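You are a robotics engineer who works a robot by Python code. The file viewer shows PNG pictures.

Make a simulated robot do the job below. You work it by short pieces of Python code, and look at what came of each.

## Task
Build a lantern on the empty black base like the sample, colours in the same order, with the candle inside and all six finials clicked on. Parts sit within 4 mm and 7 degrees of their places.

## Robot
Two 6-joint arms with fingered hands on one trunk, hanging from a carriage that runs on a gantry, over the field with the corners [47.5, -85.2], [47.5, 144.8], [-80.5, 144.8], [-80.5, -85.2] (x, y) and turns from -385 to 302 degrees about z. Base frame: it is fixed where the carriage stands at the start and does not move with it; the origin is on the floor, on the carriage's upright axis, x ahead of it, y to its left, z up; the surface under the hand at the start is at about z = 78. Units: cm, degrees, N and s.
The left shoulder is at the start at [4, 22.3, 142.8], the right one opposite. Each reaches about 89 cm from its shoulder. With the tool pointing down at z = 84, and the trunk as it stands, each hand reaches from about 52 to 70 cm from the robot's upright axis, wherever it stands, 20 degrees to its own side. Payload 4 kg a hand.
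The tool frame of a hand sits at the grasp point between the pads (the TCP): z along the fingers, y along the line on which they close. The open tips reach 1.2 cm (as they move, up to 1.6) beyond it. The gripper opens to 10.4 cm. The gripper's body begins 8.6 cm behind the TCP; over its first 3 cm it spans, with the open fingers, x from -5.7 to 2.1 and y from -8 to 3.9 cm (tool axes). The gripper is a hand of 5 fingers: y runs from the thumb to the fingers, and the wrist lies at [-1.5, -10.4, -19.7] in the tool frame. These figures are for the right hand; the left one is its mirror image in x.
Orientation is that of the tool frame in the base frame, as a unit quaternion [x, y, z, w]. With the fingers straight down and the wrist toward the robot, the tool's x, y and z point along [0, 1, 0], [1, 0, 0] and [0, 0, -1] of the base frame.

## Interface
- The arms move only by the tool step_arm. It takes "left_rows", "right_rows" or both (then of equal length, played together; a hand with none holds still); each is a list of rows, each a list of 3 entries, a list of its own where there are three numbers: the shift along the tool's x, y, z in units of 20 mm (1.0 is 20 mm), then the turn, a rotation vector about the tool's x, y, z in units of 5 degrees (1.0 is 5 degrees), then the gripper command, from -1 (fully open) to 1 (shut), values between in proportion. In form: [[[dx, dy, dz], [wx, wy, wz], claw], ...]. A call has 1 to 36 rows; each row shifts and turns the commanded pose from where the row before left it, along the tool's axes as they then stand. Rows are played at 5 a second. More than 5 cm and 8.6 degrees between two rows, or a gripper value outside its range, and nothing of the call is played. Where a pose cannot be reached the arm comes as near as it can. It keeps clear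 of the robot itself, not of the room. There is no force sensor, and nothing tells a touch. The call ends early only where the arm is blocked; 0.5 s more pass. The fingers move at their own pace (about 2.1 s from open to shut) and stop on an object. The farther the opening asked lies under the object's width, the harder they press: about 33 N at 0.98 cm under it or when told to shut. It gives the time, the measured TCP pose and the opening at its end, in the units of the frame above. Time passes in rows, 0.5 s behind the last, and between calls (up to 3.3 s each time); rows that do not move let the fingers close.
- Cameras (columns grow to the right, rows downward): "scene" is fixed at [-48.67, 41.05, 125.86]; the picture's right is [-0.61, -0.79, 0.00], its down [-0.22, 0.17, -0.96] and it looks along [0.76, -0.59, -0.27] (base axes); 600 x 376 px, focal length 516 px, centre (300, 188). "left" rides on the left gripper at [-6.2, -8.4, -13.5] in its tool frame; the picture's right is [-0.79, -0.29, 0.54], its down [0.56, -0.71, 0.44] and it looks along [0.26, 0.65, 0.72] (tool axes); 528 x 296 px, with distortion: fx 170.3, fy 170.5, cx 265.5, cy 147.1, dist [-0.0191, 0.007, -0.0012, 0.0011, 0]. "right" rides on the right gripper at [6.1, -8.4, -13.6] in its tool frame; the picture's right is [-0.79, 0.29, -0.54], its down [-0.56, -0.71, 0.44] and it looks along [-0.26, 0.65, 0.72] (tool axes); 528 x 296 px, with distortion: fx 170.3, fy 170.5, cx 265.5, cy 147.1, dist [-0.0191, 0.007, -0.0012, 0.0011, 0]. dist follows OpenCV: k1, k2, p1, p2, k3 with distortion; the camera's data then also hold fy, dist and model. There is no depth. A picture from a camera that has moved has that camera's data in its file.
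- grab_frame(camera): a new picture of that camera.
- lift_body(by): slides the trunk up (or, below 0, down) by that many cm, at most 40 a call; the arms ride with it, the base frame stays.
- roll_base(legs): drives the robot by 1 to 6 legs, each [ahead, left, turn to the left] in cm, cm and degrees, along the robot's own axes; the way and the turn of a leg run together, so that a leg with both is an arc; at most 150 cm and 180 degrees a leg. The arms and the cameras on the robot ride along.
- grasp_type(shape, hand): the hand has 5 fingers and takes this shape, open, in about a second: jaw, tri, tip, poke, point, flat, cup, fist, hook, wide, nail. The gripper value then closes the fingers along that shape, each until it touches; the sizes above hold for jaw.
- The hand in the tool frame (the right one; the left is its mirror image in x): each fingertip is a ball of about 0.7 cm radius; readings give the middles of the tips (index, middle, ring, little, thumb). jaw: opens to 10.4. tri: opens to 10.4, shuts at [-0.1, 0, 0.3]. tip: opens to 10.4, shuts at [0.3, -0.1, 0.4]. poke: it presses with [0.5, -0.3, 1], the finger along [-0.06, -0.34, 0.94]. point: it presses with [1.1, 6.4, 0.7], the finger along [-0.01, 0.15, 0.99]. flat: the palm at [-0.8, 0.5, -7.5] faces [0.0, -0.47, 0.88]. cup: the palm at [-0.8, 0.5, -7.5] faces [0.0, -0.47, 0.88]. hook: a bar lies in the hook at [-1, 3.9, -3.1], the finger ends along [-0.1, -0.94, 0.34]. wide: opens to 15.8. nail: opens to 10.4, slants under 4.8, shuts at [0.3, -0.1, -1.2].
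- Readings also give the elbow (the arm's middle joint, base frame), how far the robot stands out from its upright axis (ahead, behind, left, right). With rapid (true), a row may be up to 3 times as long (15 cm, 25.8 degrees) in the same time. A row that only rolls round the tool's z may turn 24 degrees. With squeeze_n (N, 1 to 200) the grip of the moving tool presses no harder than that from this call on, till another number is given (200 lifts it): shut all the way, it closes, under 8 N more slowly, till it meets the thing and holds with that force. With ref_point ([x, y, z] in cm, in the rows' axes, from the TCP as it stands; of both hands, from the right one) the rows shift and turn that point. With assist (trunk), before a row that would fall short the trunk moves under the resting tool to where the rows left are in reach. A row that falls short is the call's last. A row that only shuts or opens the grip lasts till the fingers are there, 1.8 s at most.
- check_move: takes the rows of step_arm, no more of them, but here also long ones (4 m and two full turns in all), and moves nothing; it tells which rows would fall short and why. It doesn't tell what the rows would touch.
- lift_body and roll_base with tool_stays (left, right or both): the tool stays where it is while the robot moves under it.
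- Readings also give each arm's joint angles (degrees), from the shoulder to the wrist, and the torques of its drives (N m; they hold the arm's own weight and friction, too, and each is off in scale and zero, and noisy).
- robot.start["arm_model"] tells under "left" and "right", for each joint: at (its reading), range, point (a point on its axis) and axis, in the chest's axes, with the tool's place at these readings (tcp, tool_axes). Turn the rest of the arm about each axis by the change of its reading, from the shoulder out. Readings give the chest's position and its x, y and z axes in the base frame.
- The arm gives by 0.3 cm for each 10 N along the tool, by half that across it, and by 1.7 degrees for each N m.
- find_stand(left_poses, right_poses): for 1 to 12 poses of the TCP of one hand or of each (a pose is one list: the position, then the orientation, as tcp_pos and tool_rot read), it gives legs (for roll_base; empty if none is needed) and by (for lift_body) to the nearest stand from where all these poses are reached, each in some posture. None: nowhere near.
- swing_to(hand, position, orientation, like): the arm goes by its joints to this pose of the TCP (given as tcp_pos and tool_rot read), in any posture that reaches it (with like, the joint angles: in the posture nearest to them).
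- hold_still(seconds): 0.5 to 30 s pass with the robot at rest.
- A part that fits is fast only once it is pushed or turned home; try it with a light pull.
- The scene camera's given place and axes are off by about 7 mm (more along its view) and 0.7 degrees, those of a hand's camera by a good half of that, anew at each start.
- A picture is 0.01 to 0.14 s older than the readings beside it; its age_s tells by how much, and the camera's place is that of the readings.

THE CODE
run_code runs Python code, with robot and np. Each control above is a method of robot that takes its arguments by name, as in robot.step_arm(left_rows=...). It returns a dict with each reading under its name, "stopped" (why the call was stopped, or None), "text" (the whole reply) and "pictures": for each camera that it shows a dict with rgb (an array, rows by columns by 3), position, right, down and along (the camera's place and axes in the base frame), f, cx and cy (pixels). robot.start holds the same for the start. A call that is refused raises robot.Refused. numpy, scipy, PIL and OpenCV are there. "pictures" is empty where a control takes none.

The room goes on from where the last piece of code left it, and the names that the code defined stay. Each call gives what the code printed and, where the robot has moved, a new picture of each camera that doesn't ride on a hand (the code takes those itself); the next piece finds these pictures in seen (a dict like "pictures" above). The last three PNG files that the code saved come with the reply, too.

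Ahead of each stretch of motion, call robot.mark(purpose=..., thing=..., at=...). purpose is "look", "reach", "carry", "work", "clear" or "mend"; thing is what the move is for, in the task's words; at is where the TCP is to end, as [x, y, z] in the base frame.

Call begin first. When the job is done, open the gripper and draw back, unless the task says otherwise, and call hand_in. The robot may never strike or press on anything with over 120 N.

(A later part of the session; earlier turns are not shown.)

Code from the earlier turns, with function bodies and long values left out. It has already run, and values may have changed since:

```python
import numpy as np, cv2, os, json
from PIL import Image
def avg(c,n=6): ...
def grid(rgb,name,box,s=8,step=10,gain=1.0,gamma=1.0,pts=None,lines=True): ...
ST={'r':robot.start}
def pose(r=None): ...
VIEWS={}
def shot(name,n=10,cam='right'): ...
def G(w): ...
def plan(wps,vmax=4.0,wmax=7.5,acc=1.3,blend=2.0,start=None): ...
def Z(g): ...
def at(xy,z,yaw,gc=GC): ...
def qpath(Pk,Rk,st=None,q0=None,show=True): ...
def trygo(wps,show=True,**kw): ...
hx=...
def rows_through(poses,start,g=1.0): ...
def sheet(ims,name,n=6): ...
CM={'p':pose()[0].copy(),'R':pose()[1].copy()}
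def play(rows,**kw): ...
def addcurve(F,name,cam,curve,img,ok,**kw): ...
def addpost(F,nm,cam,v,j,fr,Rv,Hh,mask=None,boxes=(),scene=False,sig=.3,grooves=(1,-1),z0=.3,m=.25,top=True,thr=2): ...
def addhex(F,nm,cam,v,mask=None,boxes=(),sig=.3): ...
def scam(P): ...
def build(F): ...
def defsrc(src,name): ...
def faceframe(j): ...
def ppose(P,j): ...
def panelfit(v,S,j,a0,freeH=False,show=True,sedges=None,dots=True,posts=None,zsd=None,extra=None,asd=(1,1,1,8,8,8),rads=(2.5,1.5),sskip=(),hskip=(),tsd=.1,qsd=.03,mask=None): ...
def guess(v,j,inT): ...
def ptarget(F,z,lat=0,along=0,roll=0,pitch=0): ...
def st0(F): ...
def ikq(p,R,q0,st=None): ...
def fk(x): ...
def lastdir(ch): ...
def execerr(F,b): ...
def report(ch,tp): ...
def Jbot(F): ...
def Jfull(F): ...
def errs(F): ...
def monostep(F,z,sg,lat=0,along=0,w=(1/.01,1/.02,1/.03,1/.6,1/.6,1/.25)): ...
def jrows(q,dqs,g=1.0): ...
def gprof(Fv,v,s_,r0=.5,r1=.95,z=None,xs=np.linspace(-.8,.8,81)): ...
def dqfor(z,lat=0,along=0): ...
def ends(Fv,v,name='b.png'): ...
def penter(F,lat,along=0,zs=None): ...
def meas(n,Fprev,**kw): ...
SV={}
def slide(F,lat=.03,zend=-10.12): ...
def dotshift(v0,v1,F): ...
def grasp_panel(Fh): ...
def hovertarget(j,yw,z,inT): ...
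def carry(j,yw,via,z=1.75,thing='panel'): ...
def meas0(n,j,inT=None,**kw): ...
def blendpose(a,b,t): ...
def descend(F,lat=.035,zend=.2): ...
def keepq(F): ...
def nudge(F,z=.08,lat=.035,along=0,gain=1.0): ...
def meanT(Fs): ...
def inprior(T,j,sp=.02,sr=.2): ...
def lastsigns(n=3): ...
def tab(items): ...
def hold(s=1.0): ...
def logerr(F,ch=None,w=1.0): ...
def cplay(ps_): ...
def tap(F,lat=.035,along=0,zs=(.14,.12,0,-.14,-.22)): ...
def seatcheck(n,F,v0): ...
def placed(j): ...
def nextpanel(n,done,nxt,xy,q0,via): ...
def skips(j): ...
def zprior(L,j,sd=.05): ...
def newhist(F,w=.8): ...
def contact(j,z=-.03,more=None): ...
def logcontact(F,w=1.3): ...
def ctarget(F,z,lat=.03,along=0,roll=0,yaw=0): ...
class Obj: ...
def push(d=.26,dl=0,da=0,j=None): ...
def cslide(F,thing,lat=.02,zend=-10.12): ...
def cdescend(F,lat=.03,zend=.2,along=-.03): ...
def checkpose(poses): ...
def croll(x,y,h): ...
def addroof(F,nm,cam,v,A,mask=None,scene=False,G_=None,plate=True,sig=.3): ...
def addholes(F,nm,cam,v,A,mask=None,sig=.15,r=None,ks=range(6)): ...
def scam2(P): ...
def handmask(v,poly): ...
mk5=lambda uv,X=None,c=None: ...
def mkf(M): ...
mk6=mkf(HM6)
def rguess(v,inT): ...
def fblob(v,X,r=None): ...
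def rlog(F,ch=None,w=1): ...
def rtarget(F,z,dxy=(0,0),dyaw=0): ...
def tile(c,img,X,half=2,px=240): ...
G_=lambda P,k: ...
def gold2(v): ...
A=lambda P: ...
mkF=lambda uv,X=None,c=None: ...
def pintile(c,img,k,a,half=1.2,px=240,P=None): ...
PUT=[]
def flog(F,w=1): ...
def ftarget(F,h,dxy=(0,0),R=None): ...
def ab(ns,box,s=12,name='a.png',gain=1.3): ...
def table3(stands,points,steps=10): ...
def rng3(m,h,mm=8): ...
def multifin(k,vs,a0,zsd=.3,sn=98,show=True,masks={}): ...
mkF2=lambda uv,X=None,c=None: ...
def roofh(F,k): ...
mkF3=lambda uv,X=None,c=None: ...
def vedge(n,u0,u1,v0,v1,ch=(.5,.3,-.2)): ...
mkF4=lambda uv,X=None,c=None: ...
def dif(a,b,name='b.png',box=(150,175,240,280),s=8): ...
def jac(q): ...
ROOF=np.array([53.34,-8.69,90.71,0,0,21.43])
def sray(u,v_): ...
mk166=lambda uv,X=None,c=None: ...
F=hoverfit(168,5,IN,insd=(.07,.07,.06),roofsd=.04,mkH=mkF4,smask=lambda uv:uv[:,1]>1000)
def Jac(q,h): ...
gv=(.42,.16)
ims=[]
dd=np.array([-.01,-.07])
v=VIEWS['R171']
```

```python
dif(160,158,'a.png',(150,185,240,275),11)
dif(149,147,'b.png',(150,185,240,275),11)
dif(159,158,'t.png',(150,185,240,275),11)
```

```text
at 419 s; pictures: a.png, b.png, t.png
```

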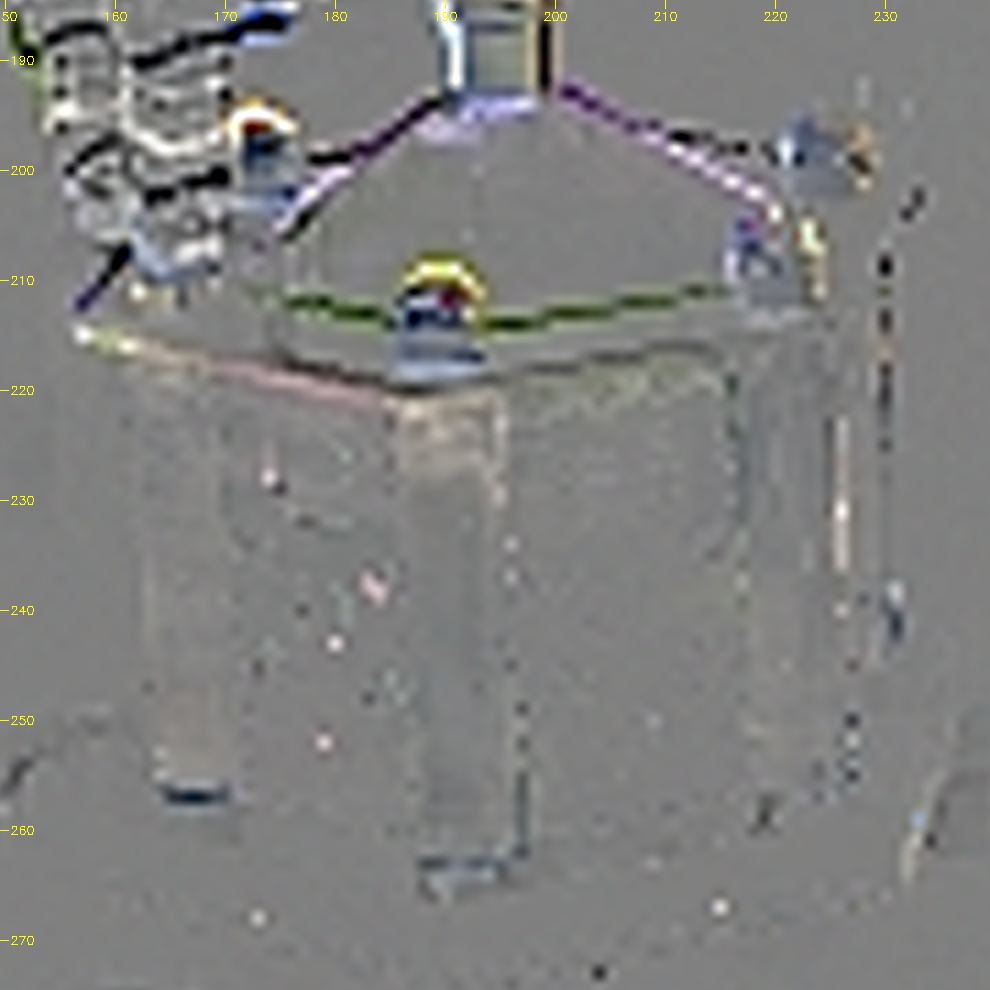

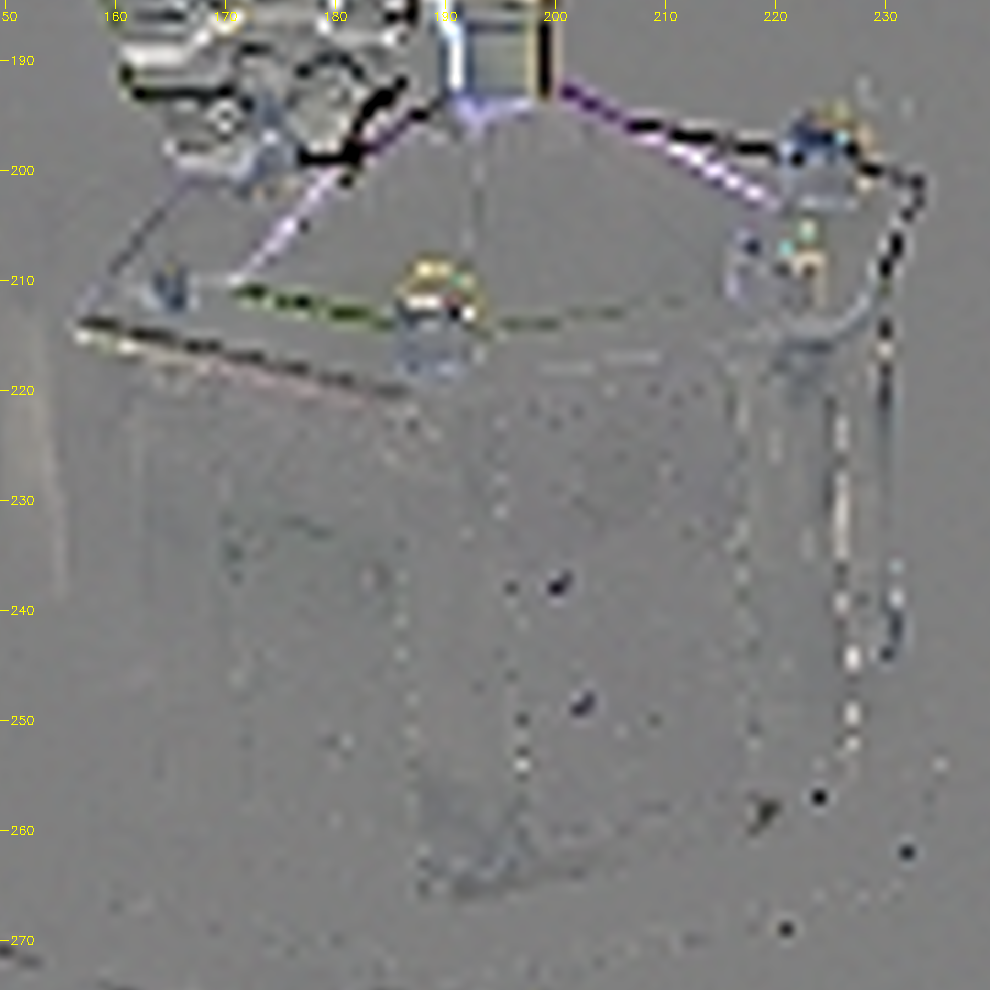

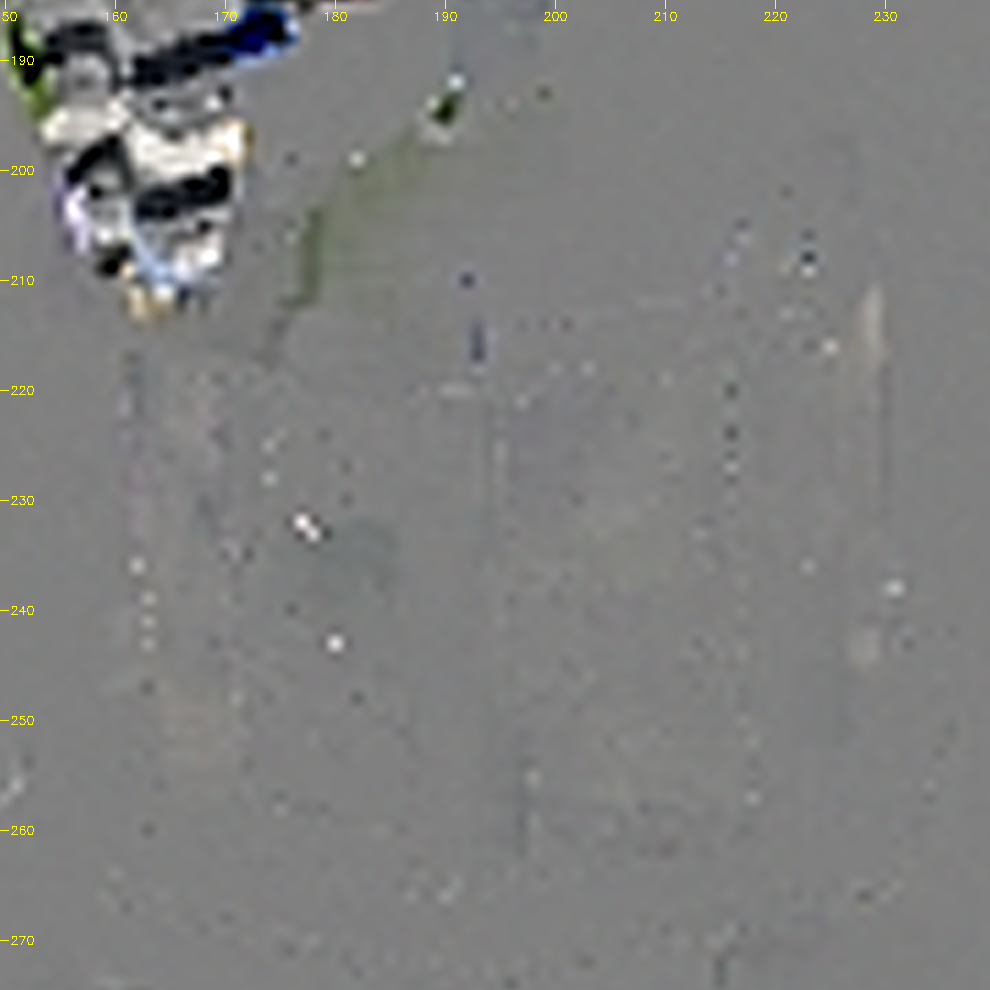

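```python
p,R=pose()
w=[(p+[0,0,3.4],R,G(3.0),2.0),(*at((57.5,-17.5),100,48),G(5.0)),(*at((48.5,-29),104,42),-1.0)]
look(w)
robot.mark(purpose='clear',thing='lantern',at=[48.5,-29.0,104.0])
r=trygo(w)
v=shot('R172',24);SV[172]=avg('scene',24)
Image.fromarray(np.clip(v['rgb'],0,255).astype(np.uint8)).resize((1584,888),Image.LANCZOS).save('a.png')
grid(np.clip(SV[172]['rgb'],0,255).astype(np.uint8),'b.png',(105,160,250,285),8,lines=False)
print(ST['r']['right_width'])
```

```text
11
[[ 59 -13  92  51  13  21  84  37 -64 -28  44]
 [ 59 -13  93  51  13  21  85  37 -65 -27  44]
 [ 59 -13  94  51  13  22  88  37 -67 -25  45]
 [ 59 -14  96  51  12  24  92  38 -69 -23  46]
 [ 58 -16  98  49   9  29  97  40 -70 -18  45]
 [ 57 -18 100  48   4  36 103  44 -68 -11  41]
 [ 54 -21 101  46  -5  45 110  48 -62  -4  34]
 [ 52 -24 102  45 -17  58 115  50 -51   7  27]
 [ 51 -26 103  43 -39  82 117  40 -25  36   3]
 [ 49 -28 104  43 -43  92 124  59 -14  21  -9]
 [ 49 -29 104  42 -42  92 126  69 -14  12  -9]
 [ 48 -29 104  42 -42  92 127  71 -14  10  -9]] min margin -9 at row 9, max joint step 29
right hand would fall short: row 9, 10, 11 (row 9: the arm can't take that pose from this posture; short by 2.0 cm and 1.0 degrees; the last pose is in reach with the trunk moved by -45.0 cm; with assist the robot looks for a place from which the rows are in reach)
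 min margin -9 at row 9, max joint step 29
NOT MOVED right hand would fall short: row 9, 10, 11 (row 9: the arm can't take that pose from this posture; short by 2.0 cm and 1.0 degrees; the last pose is in reach with the trunk moved by -45.0 cm; with assist the robot looks for a place from which the rows are in reach)
right fingertips at the last pose, as now bent (base frame): [[49.5, -26.9, 103.5], [50.6, -28.2, 103.6], [49.6, -31.2, 109.5], [50.4, -32.6, 110.1], [46.7, -30.3, 103.6]]
2.83
at 419 s; pictures: scene, a.png, b.png
```

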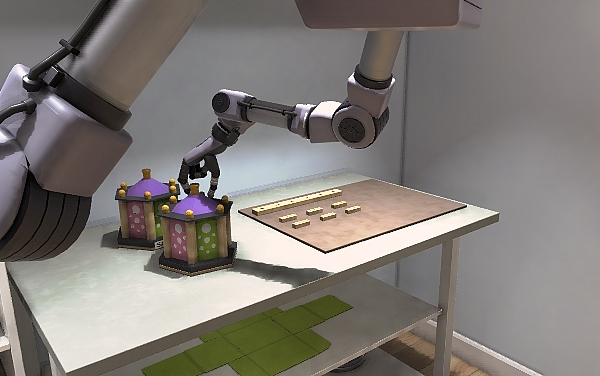

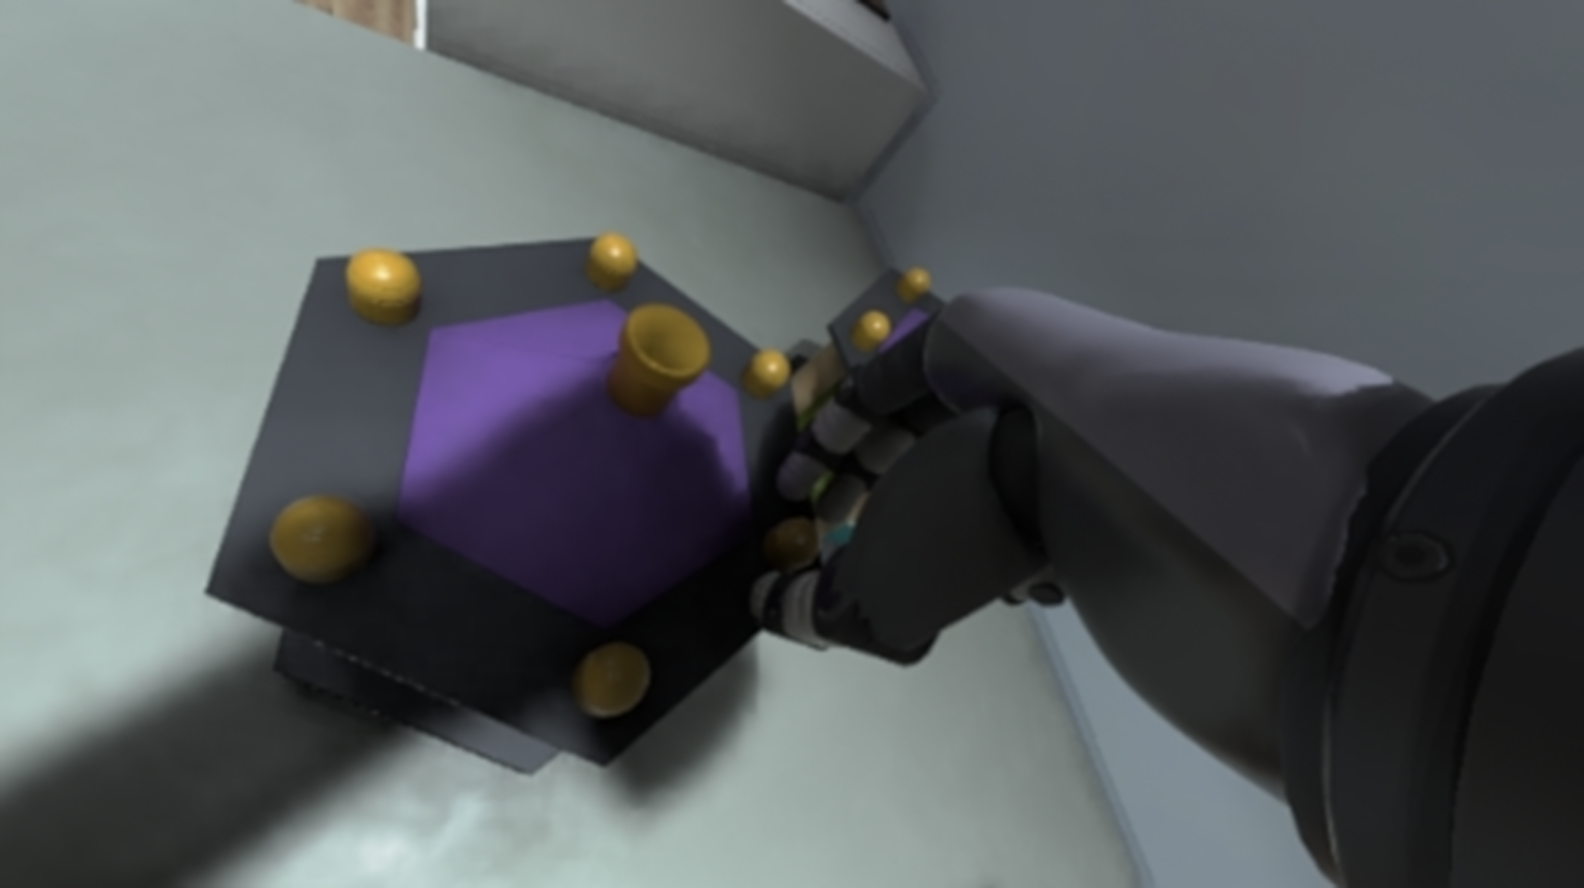

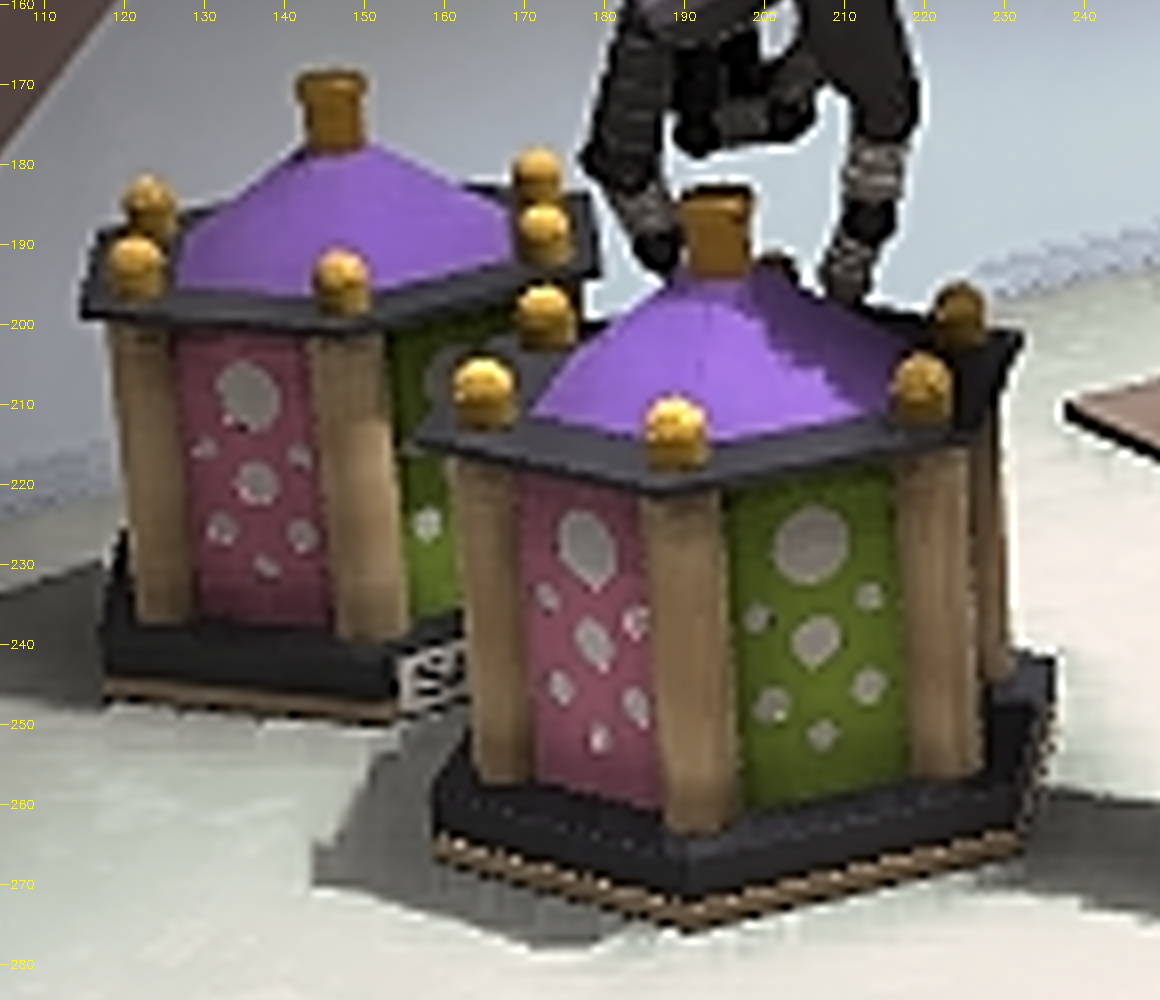

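```python
p,R=pose()
w=[(p+[0,0,3.4],R,G(3.0),2.0),(*at((60.0,-17.5),99.0,50),G(5.0)),(*at((60.5,-30),101,45),-1.0)]
look(w)
rows,Pk,Rk=plan(w);m,_=qpath(Pk,Rk,show=False)
if m>12:
    robot.mark(purpose='clear',thing='lantern',at=[60.5,-30.0,101.0])
    r=trygo(w)
    v=shot('R172',24);SV[172]=avg('scene',24)
    Image.fromarray(np.clip(v['rgb']*1.2,0,255).astype(np.uint8)).resize((1584,888),Image.LANCZOS).save('a.png')
    grid(np.clip(SV[172]['rgb'],0,255).astype(np.uint8),'b.png',(105,160,250,285),8,lines=False)
print(ST['r']['right_width'])
```

```text
10
[[ 59 -13  92  51  13  21  84  37 -64 -28  44]
 [ 59 -13  93  51  13  21  85  37 -65 -27  44]
 [ 59 -13  94  51  13  22  88  37 -67 -25  45]
 [ 59 -14  96  51  12  24  90  39 -69 -23  46]
 [ 60 -16  98  50  12  29  93  42 -69 -21  46]
 [ 60 -19  99  49   9  36  94  48 -67 -19  48]
 [ 60 -23 100  48   6  43  95  54 -64 -18  42]
 [ 60 -26 100  47   3  48  95  58 -60 -17  37]
 [ 60 -28 101  46   0  52  94  62 -57 -16  33]
 [ 60 -29 101  45  -1  55  94  64 -55 -16  30]
 [ 60 -30 101  45  -2  55  94  65 -55 -17  30]] min margin 30 at row 10, max joint step 7
every row is in reach
 min margin 30 at row 10, max joint step 7
t 421.1 pos [ 60.26 -29.87 100.95] yaw 45.23 ztilt [ 0.11 -0.04] w 7.65 q [ -1.  55.   0.  94.  64. -55. -16.] stand [-6.72, -5.84, 28.6] 142.92  
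    chain err [-0.16 -0.74  0.13] [-0.14 -0.11  0.52]  call err [-0.11  0.05 -0.05] [-0.04 -0.11  0.23]
   rows 10 err [-0.11  0.05 -0.05] [-0.04 -0.11  0.23]
7.65
at 436 s; pictures: scene, a.png, b.png
```

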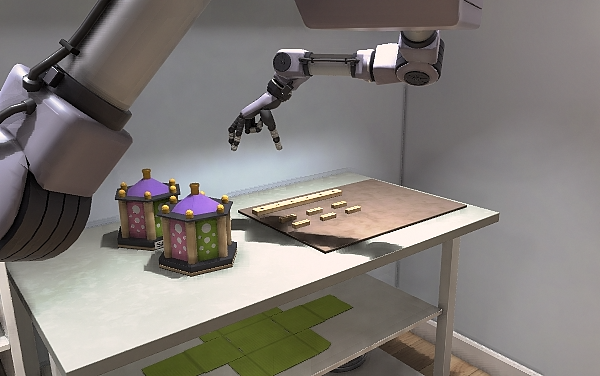

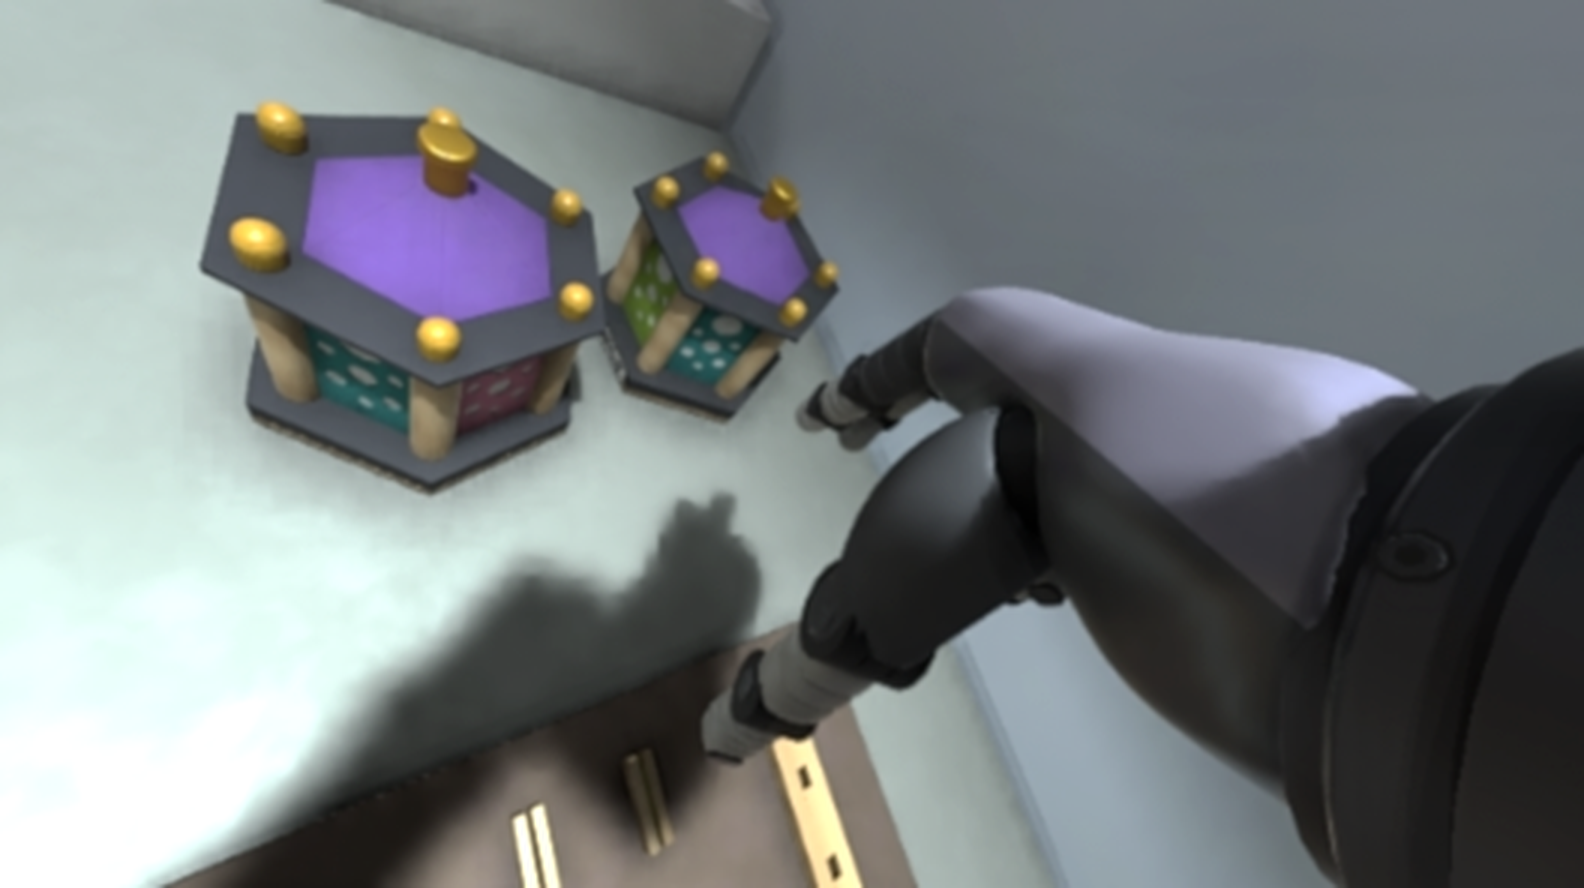

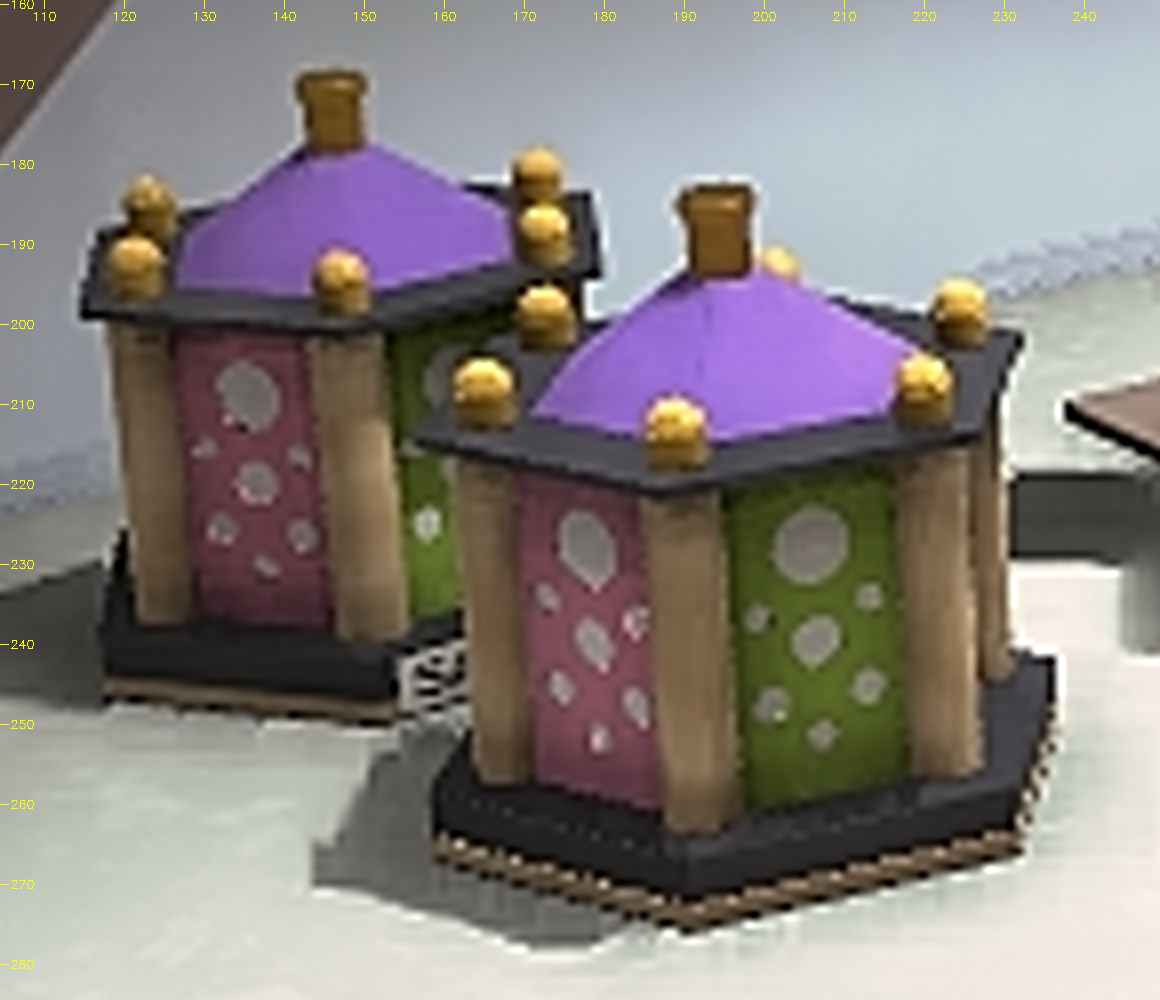

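```python
r=robot.grab_frame(camera='right')
v=shot('R173',24);SV[173]=avg('scene',20)
Rx=rooffit(v,ROOF,(.6,.6,.5,4,4,3),lambda uv,X=None,c=None:uv[:,0]<262,holes=(),rads=(5,3,2,1.2),S=SV[173],skip=(),show=False)
for j in range(6):
    h=rW(Rx.v['a'],hx(6.984,j)[None])[0]
    try:
        Fj=finfit(v,(*h,0,0),(.3,.3,.3,.5,.5),SV[173] if j!=5 else None,show=False,draw=False,parts=(-1,1,'dome') if j!=1 else ('dome',),mask=(lambda uv:uv[:,1]<40) if j==1 else None)
        print(j,'hole',h.round(2),'finial',Fj.v['a'][:3].round(2),'+-',Fj.sd['a'][:3].round(2))
    except Exception as e: print(j,'ERR',e)
grid(np.clip(v['rgb']*1.3,0,255).astype(np.uint8),'a.png',(55,25,290,175),7,lines=False)
dif(173,162,'b.png',(105,160,250,285),7)
print(r.get('right_width'),r.get('t'))
```

```text
roof [53.34 -8.7  90.75  0.03  0.26 21.9 ] in tool [19.84 10.18 10.21] axis [-0.15  0.15]
0 hole [59.82 -6.09 90.72] finial [59.74 -6.19 90.71] +- [0.08 0.05 0.06]
1 hole [54.32 -1.78 90.75] finial [54.3  -1.83 90.73] +- [0.08 0.05 0.06]
2 hole [47.84 -4.39 90.78] finial [47.81 -4.37 90.73] +- [0.08 0.05 0.06]
3 hole [ 46.86 -11.3   90.78] finial [ 46.81 -11.32  90.76] +- [0.07 0.06 0.06]
4 hole [ 52.36 -15.61  90.75] finial [ 52.29 -15.66  90.75] +- [0.07 0.05 0.06]
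5 hole [ 58.84 -13.01  90.72] finial [ 58.83 -13.    90.71] +- [0.12 0.19 0.22]
None None
at 452 s; pictures: a.png, b.png
```

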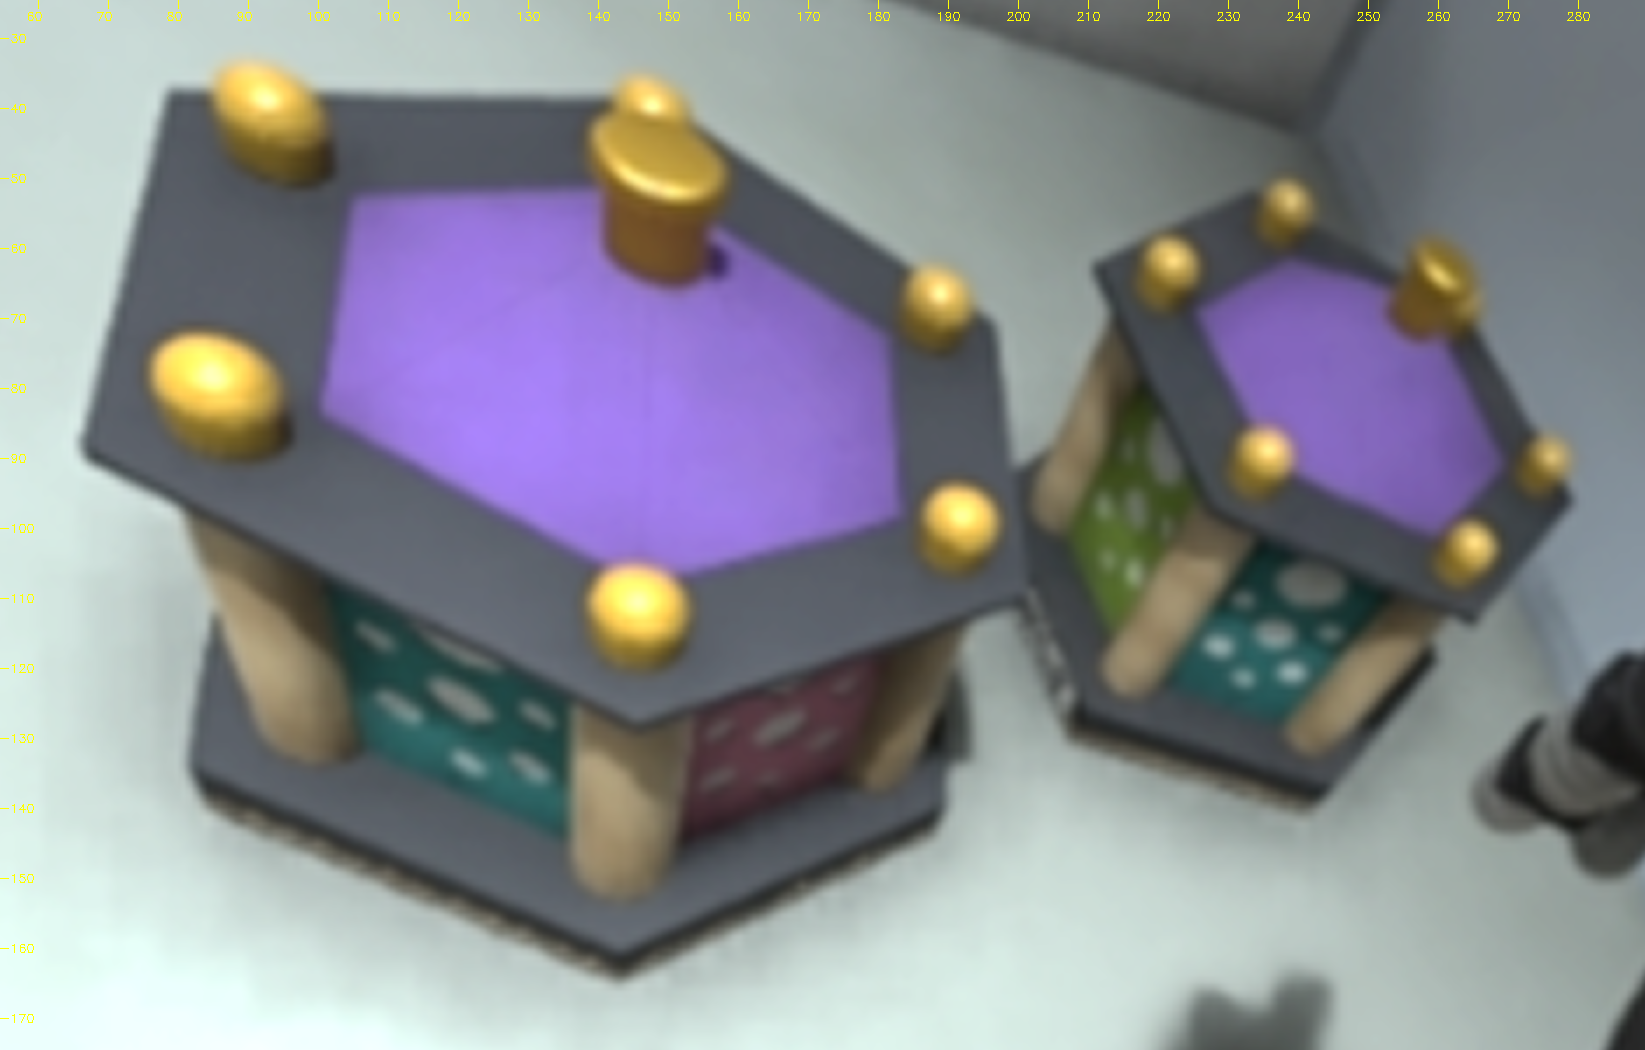

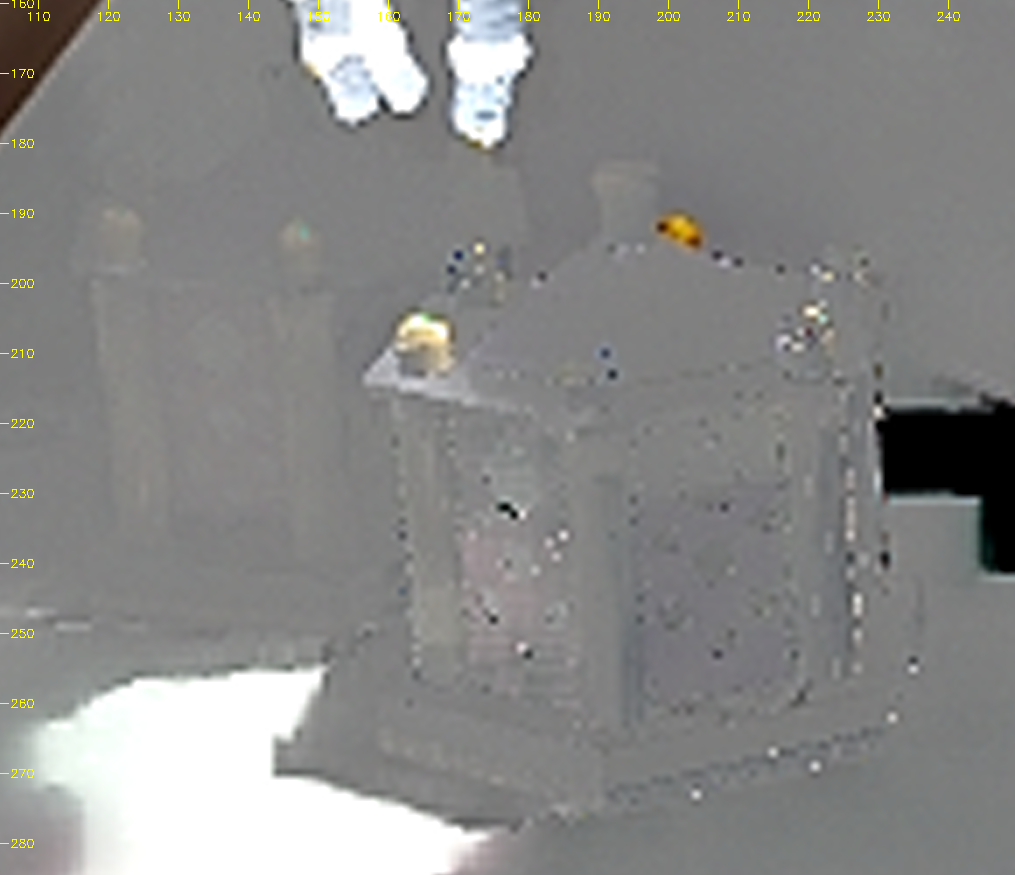

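Request:
hand_in()

```text
Handed in.
```

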